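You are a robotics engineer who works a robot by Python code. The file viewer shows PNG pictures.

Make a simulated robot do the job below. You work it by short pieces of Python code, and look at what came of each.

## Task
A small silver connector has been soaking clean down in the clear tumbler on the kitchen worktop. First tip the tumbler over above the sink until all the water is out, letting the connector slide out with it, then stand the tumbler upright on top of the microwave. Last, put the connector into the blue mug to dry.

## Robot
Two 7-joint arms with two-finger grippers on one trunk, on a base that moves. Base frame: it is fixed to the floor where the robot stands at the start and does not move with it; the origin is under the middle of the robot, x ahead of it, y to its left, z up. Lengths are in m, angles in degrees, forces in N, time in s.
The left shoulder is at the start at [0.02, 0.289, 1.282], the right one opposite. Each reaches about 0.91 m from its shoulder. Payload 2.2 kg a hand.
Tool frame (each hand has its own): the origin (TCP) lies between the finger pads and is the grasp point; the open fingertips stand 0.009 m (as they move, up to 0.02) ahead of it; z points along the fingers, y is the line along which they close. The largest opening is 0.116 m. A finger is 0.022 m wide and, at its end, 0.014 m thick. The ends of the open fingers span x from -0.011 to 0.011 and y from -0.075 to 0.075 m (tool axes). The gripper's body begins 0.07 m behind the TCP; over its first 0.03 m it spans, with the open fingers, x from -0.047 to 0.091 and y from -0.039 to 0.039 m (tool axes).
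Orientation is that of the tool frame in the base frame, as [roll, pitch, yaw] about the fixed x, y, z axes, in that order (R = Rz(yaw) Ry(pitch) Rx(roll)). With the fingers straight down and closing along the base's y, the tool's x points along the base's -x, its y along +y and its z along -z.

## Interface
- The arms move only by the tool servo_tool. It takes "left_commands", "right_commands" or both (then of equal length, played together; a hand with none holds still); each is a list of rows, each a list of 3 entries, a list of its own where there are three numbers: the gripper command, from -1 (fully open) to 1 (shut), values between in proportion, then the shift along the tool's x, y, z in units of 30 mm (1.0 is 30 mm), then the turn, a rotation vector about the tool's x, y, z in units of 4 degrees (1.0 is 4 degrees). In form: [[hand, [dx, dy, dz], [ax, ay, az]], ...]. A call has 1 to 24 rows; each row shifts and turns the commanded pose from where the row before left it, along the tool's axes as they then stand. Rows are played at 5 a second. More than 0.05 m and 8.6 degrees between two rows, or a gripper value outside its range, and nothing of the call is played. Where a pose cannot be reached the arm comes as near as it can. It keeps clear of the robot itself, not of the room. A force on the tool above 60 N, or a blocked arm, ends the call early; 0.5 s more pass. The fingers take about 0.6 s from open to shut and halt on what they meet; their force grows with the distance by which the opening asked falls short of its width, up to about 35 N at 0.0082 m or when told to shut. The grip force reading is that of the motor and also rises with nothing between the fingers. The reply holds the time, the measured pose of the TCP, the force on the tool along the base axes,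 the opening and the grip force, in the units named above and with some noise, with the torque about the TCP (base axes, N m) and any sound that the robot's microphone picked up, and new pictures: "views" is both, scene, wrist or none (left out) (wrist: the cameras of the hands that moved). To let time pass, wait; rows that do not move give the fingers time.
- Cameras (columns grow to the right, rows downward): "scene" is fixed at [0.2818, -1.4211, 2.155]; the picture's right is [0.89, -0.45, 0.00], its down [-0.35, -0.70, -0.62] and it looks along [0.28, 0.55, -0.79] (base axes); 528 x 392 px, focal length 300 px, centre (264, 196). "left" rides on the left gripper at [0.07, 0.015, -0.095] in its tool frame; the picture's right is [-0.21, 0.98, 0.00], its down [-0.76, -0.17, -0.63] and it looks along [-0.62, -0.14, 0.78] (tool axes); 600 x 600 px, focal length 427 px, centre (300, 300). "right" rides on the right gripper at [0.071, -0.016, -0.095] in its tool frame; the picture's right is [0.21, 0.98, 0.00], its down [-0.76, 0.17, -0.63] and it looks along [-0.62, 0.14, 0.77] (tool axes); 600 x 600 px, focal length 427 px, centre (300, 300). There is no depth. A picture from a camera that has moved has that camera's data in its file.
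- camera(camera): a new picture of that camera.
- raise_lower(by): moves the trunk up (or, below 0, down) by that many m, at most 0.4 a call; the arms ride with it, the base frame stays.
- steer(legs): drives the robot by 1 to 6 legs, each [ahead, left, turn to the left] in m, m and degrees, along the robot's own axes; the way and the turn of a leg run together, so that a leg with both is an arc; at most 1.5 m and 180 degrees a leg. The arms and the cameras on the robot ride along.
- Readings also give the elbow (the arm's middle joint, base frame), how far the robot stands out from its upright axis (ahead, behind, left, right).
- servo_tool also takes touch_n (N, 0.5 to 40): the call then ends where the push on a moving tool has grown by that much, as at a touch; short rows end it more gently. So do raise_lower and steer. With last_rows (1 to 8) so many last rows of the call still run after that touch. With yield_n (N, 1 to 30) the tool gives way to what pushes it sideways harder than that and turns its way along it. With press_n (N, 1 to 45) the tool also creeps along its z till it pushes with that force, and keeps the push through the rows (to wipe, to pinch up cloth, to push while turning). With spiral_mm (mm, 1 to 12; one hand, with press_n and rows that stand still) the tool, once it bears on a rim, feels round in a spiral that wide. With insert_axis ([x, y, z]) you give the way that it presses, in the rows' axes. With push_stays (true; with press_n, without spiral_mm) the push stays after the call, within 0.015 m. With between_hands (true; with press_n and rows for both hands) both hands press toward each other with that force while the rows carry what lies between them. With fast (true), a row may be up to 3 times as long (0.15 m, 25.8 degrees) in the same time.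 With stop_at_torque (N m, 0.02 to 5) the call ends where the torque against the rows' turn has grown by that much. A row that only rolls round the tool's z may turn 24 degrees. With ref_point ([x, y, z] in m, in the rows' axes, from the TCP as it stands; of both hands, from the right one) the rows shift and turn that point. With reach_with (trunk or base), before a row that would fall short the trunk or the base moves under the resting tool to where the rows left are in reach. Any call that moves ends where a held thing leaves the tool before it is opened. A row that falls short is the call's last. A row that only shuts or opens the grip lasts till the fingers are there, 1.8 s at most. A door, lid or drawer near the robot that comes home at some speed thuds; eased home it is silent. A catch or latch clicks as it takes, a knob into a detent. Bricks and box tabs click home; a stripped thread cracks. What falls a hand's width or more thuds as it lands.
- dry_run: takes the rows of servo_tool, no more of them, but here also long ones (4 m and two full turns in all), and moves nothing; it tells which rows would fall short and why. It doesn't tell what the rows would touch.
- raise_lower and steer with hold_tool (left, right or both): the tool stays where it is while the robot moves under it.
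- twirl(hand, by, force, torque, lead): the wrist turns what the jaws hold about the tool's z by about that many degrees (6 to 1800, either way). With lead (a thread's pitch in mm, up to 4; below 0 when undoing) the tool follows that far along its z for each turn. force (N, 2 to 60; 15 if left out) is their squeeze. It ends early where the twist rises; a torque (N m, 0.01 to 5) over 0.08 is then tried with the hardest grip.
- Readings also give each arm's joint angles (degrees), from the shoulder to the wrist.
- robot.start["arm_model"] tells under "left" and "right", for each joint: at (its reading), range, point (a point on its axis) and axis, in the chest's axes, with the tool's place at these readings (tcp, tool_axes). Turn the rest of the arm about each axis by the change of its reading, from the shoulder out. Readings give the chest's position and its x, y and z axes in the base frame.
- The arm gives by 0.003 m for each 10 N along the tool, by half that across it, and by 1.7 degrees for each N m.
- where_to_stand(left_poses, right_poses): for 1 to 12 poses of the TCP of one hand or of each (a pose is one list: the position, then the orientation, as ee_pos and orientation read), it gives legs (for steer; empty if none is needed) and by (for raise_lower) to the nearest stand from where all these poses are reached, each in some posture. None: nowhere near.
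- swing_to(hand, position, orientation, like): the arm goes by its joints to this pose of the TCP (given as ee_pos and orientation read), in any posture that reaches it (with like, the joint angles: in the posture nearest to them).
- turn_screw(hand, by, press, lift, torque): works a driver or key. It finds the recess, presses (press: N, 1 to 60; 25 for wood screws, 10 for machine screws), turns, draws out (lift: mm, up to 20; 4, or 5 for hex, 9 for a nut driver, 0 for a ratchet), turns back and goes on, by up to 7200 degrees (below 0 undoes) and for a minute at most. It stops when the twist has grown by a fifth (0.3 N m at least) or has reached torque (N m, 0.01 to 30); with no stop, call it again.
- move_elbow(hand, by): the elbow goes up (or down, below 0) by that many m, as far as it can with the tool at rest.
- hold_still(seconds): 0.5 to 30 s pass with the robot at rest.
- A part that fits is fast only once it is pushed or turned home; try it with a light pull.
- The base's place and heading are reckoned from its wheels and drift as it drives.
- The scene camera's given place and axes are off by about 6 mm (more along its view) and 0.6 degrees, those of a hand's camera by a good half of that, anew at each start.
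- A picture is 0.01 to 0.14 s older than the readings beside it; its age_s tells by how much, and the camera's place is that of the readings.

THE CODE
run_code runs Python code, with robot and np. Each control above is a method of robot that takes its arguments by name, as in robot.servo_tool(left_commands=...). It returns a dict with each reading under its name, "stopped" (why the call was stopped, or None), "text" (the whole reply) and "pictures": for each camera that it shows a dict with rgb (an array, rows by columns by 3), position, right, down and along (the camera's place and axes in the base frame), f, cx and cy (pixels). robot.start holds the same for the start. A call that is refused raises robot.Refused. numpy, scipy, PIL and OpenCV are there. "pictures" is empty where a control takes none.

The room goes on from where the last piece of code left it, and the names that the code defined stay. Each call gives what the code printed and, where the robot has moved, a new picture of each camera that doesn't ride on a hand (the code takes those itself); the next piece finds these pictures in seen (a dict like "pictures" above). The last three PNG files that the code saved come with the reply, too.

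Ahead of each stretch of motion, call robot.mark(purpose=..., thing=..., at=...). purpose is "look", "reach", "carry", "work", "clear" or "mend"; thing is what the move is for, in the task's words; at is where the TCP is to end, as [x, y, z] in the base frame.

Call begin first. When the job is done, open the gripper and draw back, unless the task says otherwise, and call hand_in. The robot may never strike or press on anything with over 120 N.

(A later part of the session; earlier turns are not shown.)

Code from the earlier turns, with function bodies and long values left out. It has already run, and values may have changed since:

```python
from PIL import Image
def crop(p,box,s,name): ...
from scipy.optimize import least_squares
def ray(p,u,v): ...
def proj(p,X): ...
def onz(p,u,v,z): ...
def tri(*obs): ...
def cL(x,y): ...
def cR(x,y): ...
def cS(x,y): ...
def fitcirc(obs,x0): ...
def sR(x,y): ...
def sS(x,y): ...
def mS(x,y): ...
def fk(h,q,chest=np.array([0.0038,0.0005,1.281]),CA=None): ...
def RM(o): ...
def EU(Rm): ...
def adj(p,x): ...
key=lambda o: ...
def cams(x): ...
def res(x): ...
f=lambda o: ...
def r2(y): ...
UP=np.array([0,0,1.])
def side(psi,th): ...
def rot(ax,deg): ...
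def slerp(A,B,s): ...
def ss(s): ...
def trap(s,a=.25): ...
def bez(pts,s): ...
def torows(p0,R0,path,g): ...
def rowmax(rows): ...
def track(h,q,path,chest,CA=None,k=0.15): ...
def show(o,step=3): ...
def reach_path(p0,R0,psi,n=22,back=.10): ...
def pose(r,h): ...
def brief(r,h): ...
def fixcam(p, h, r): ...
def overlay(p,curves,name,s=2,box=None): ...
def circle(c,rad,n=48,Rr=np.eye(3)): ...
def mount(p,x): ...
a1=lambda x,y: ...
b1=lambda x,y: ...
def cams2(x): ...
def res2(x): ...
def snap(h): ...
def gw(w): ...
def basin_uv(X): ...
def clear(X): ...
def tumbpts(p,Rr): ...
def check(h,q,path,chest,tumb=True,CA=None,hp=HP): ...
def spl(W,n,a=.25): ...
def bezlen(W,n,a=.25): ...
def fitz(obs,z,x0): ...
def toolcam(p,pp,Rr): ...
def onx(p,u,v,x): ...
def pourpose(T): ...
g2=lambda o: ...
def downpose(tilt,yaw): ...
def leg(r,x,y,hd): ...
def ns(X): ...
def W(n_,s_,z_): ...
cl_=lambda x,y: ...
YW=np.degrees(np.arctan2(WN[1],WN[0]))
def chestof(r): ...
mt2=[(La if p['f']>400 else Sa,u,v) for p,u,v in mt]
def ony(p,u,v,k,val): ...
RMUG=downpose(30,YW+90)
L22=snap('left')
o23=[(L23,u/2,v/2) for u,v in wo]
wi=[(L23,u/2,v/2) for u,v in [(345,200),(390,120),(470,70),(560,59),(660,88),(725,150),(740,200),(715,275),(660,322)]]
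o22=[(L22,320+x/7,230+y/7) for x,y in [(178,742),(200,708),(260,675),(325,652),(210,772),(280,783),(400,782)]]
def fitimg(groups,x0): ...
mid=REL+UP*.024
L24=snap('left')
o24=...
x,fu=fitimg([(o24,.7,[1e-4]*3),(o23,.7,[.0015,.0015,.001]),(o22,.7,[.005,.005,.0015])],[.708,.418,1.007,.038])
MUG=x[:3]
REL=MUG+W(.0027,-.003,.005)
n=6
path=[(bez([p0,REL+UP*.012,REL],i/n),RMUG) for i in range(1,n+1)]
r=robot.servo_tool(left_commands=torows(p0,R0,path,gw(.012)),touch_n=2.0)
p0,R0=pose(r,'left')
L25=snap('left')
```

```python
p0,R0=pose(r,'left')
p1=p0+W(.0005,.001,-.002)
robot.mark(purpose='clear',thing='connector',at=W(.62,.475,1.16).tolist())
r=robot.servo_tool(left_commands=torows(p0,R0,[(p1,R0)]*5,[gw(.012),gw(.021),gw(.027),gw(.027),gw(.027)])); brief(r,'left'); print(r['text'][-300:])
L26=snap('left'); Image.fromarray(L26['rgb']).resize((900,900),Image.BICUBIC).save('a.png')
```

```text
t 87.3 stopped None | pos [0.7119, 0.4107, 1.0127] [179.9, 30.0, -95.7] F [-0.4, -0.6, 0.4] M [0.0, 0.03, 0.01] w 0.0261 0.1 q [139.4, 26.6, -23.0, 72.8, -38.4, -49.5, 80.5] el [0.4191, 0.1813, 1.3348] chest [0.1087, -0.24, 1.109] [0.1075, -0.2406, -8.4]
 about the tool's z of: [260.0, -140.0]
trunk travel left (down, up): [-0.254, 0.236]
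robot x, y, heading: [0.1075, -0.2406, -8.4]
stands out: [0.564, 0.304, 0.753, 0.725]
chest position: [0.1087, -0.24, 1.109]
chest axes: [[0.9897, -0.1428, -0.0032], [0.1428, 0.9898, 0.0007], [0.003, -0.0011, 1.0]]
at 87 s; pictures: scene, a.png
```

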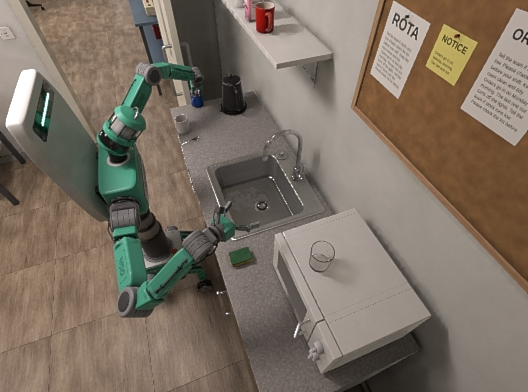

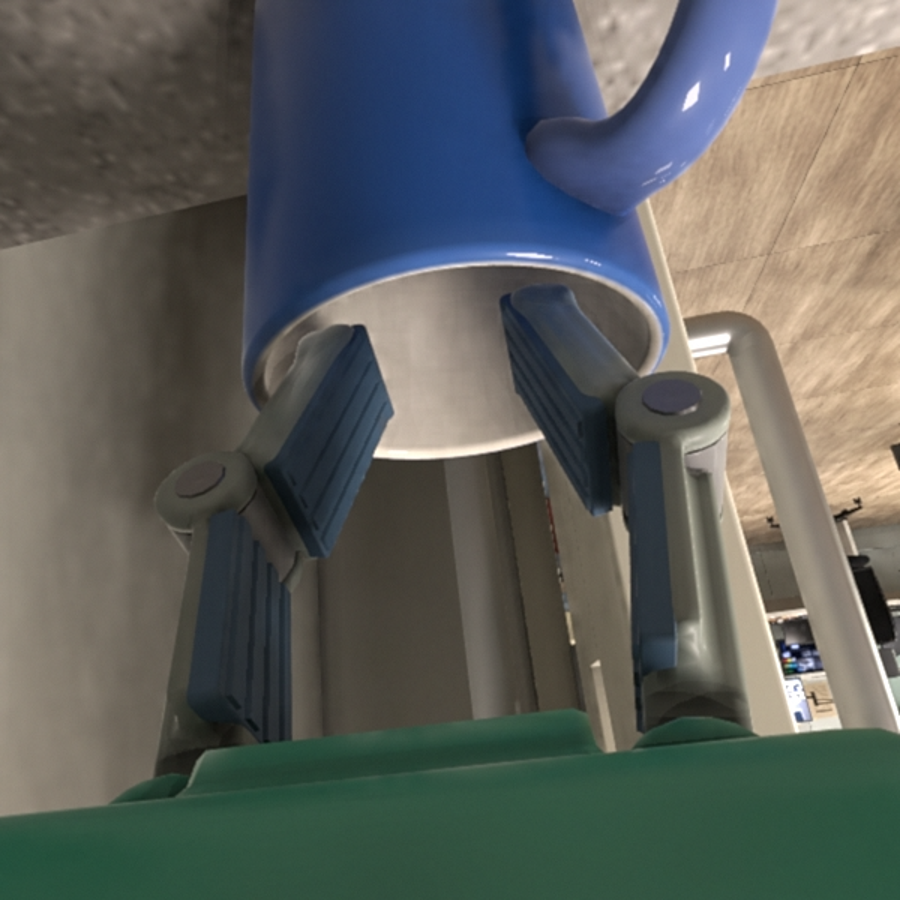

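```python
p0,R0=pose(r,'left')
pe=W(.618,.458,1.15); Re=downpose(3,YW+90)
n=12
Ps=bezlen([p0,p0+UP*.09,pe],n,.3)
path=[(Ps[i],slerp(R0,Re,float(ss((i+1-3)/9)))) for i in range(n)]
g=[gw(.027)]*5+[-1]*7
rows=torows(p0,R0,path,g); d=robot.dry_run(left_commands=rows)['text']; print(d,ns(Ps[4]))
assert 'every row' in d
robot.mark(purpose='clear',thing='connector',at=pe.tolist())
r=robot.servo_tool(left_commands=rows); brief(r,'left')
L27=snap('left'); Image.fromarray(L27['rgb']).resize((1200,1200),Image.BICUBIC).save('a.png')
S27=snap('scene'); Image.fromarray(S27['rgb']).resize((1584,1176),Image.LANCZOS).save('b.png')
R27=snap('right'); Image.fromarray(R27['rgb']).resize((900,900),Image.BICUBIC).save('c.png')
```

```text
every row is in reach [0.66   0.4791 1.0701]
t 90.2 stopped None | pos [0.6622, 0.3938, 1.1504] [179.8, 3.2, -95.9] F [-0.1, -0.3, 0.3] M [0.03, 0.01, -0.05] w 0.1142 0.1 q [153.4, 36.1, -16.4, 56.1, -25.1, -84.0, 61.3] el [0.3529, 0.2382, 1.3563] chest [0.1082, -0.24, 1.1109] [0.1075, -0.2406, -8.4]
at 90 s; pictures: scene, a.png, b.png, c.png
```

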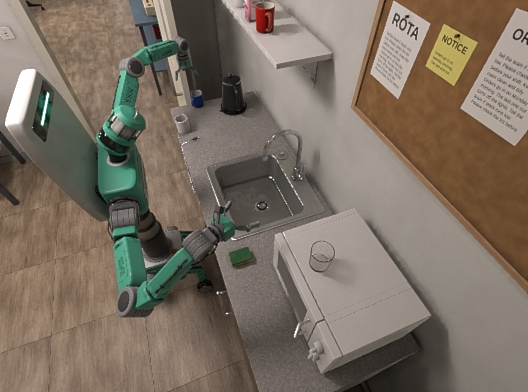

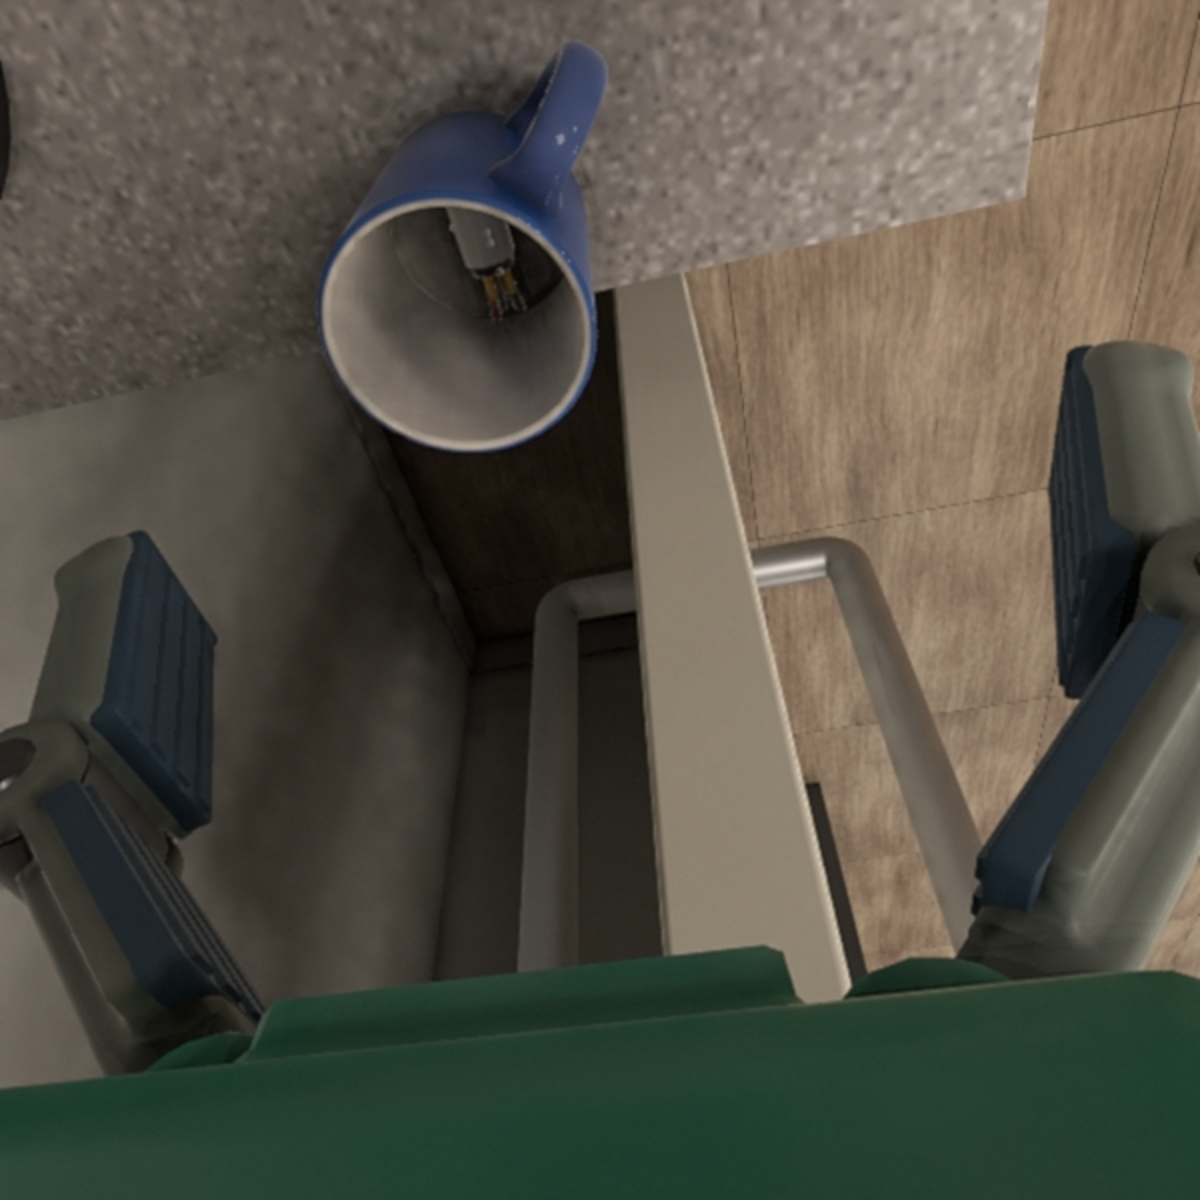

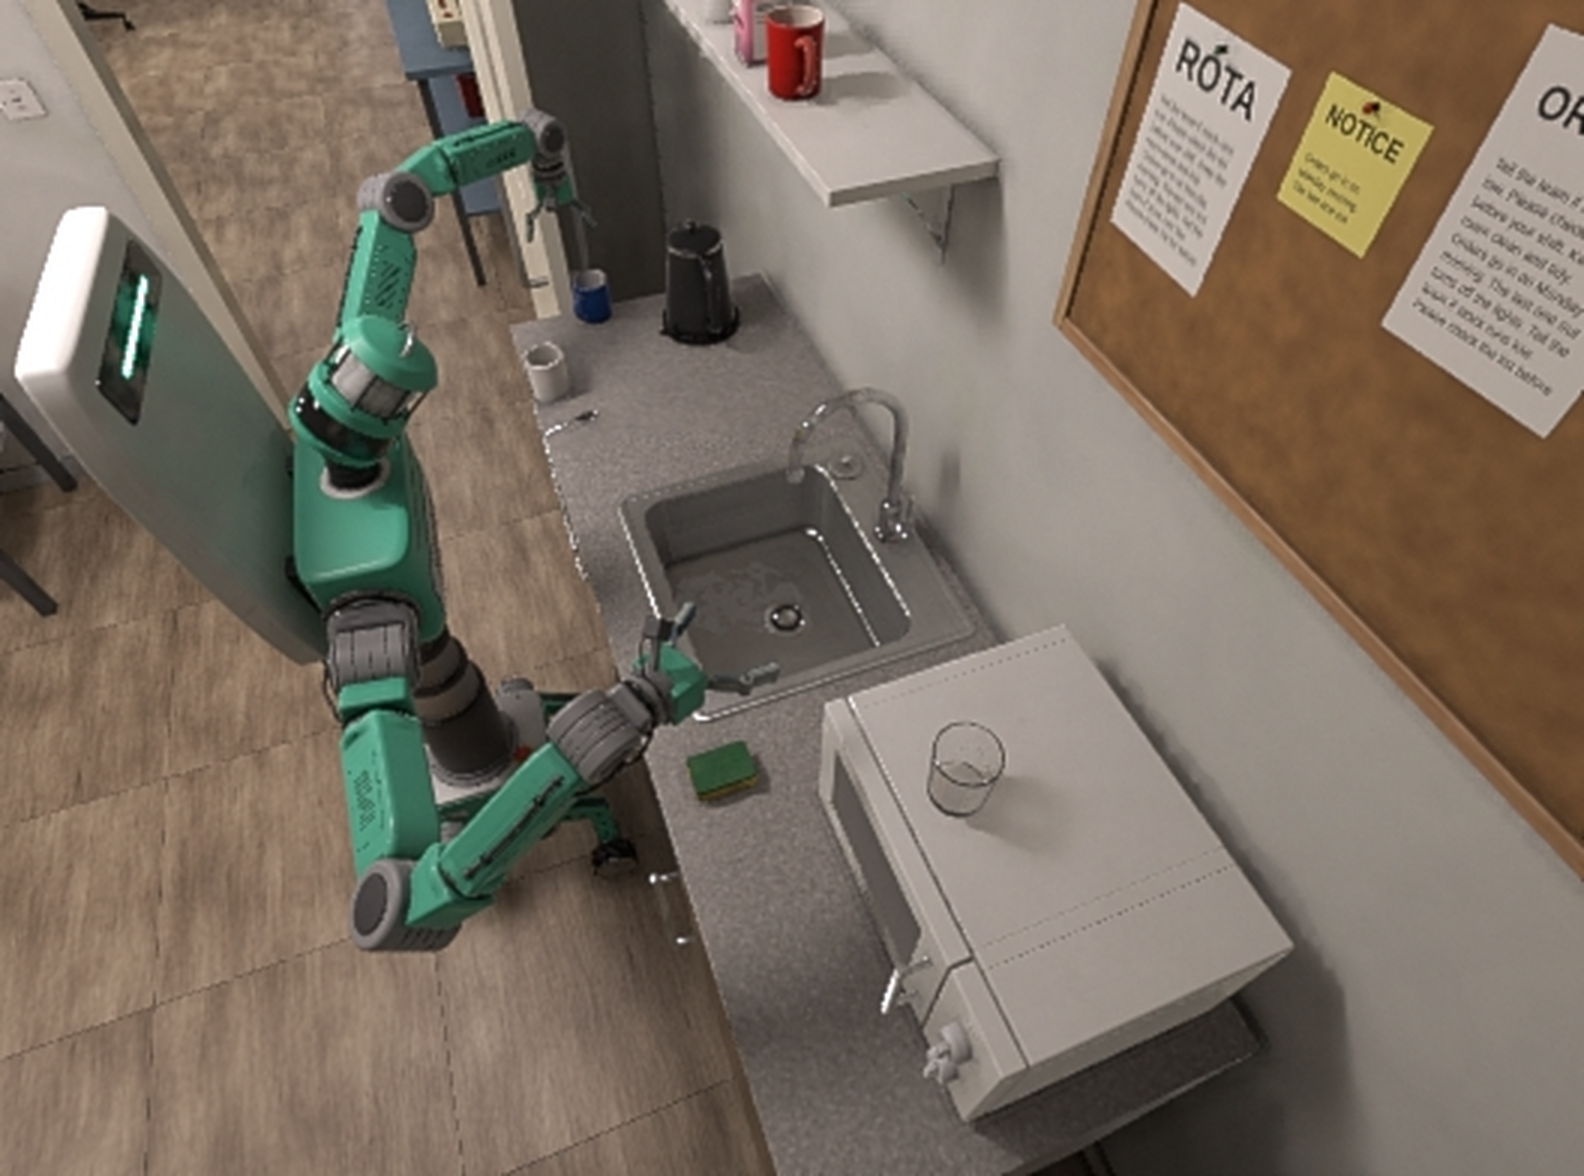

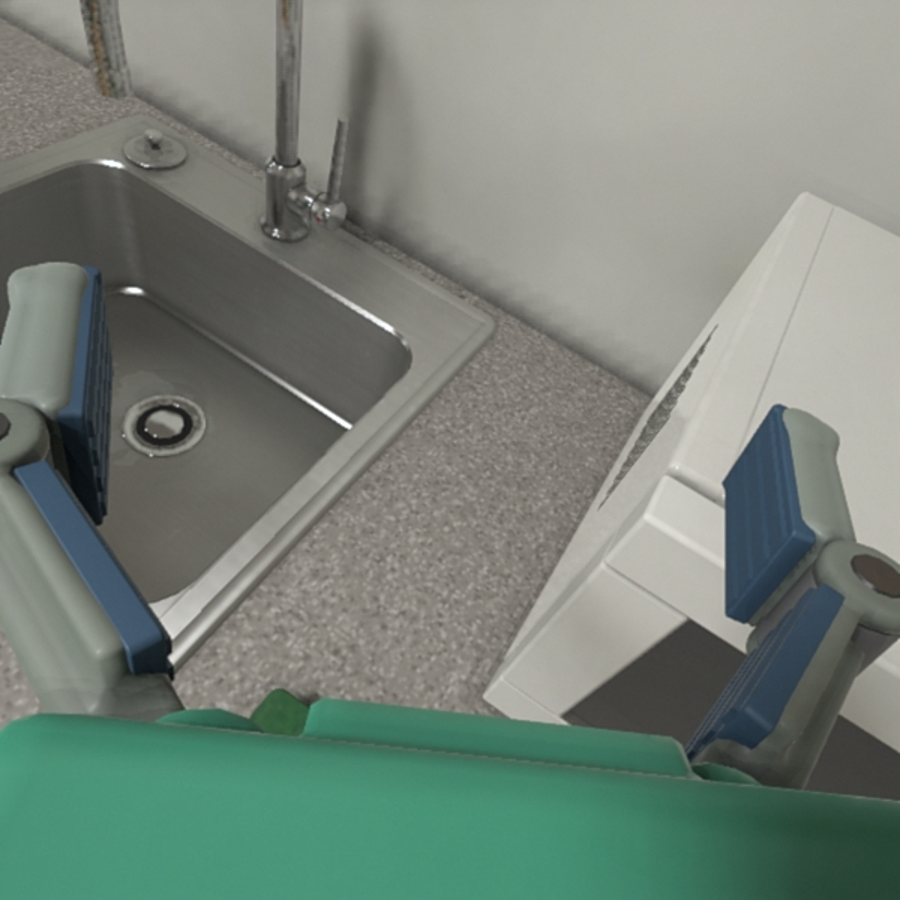

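Request:
hand_in()

```text
Handed in.
```

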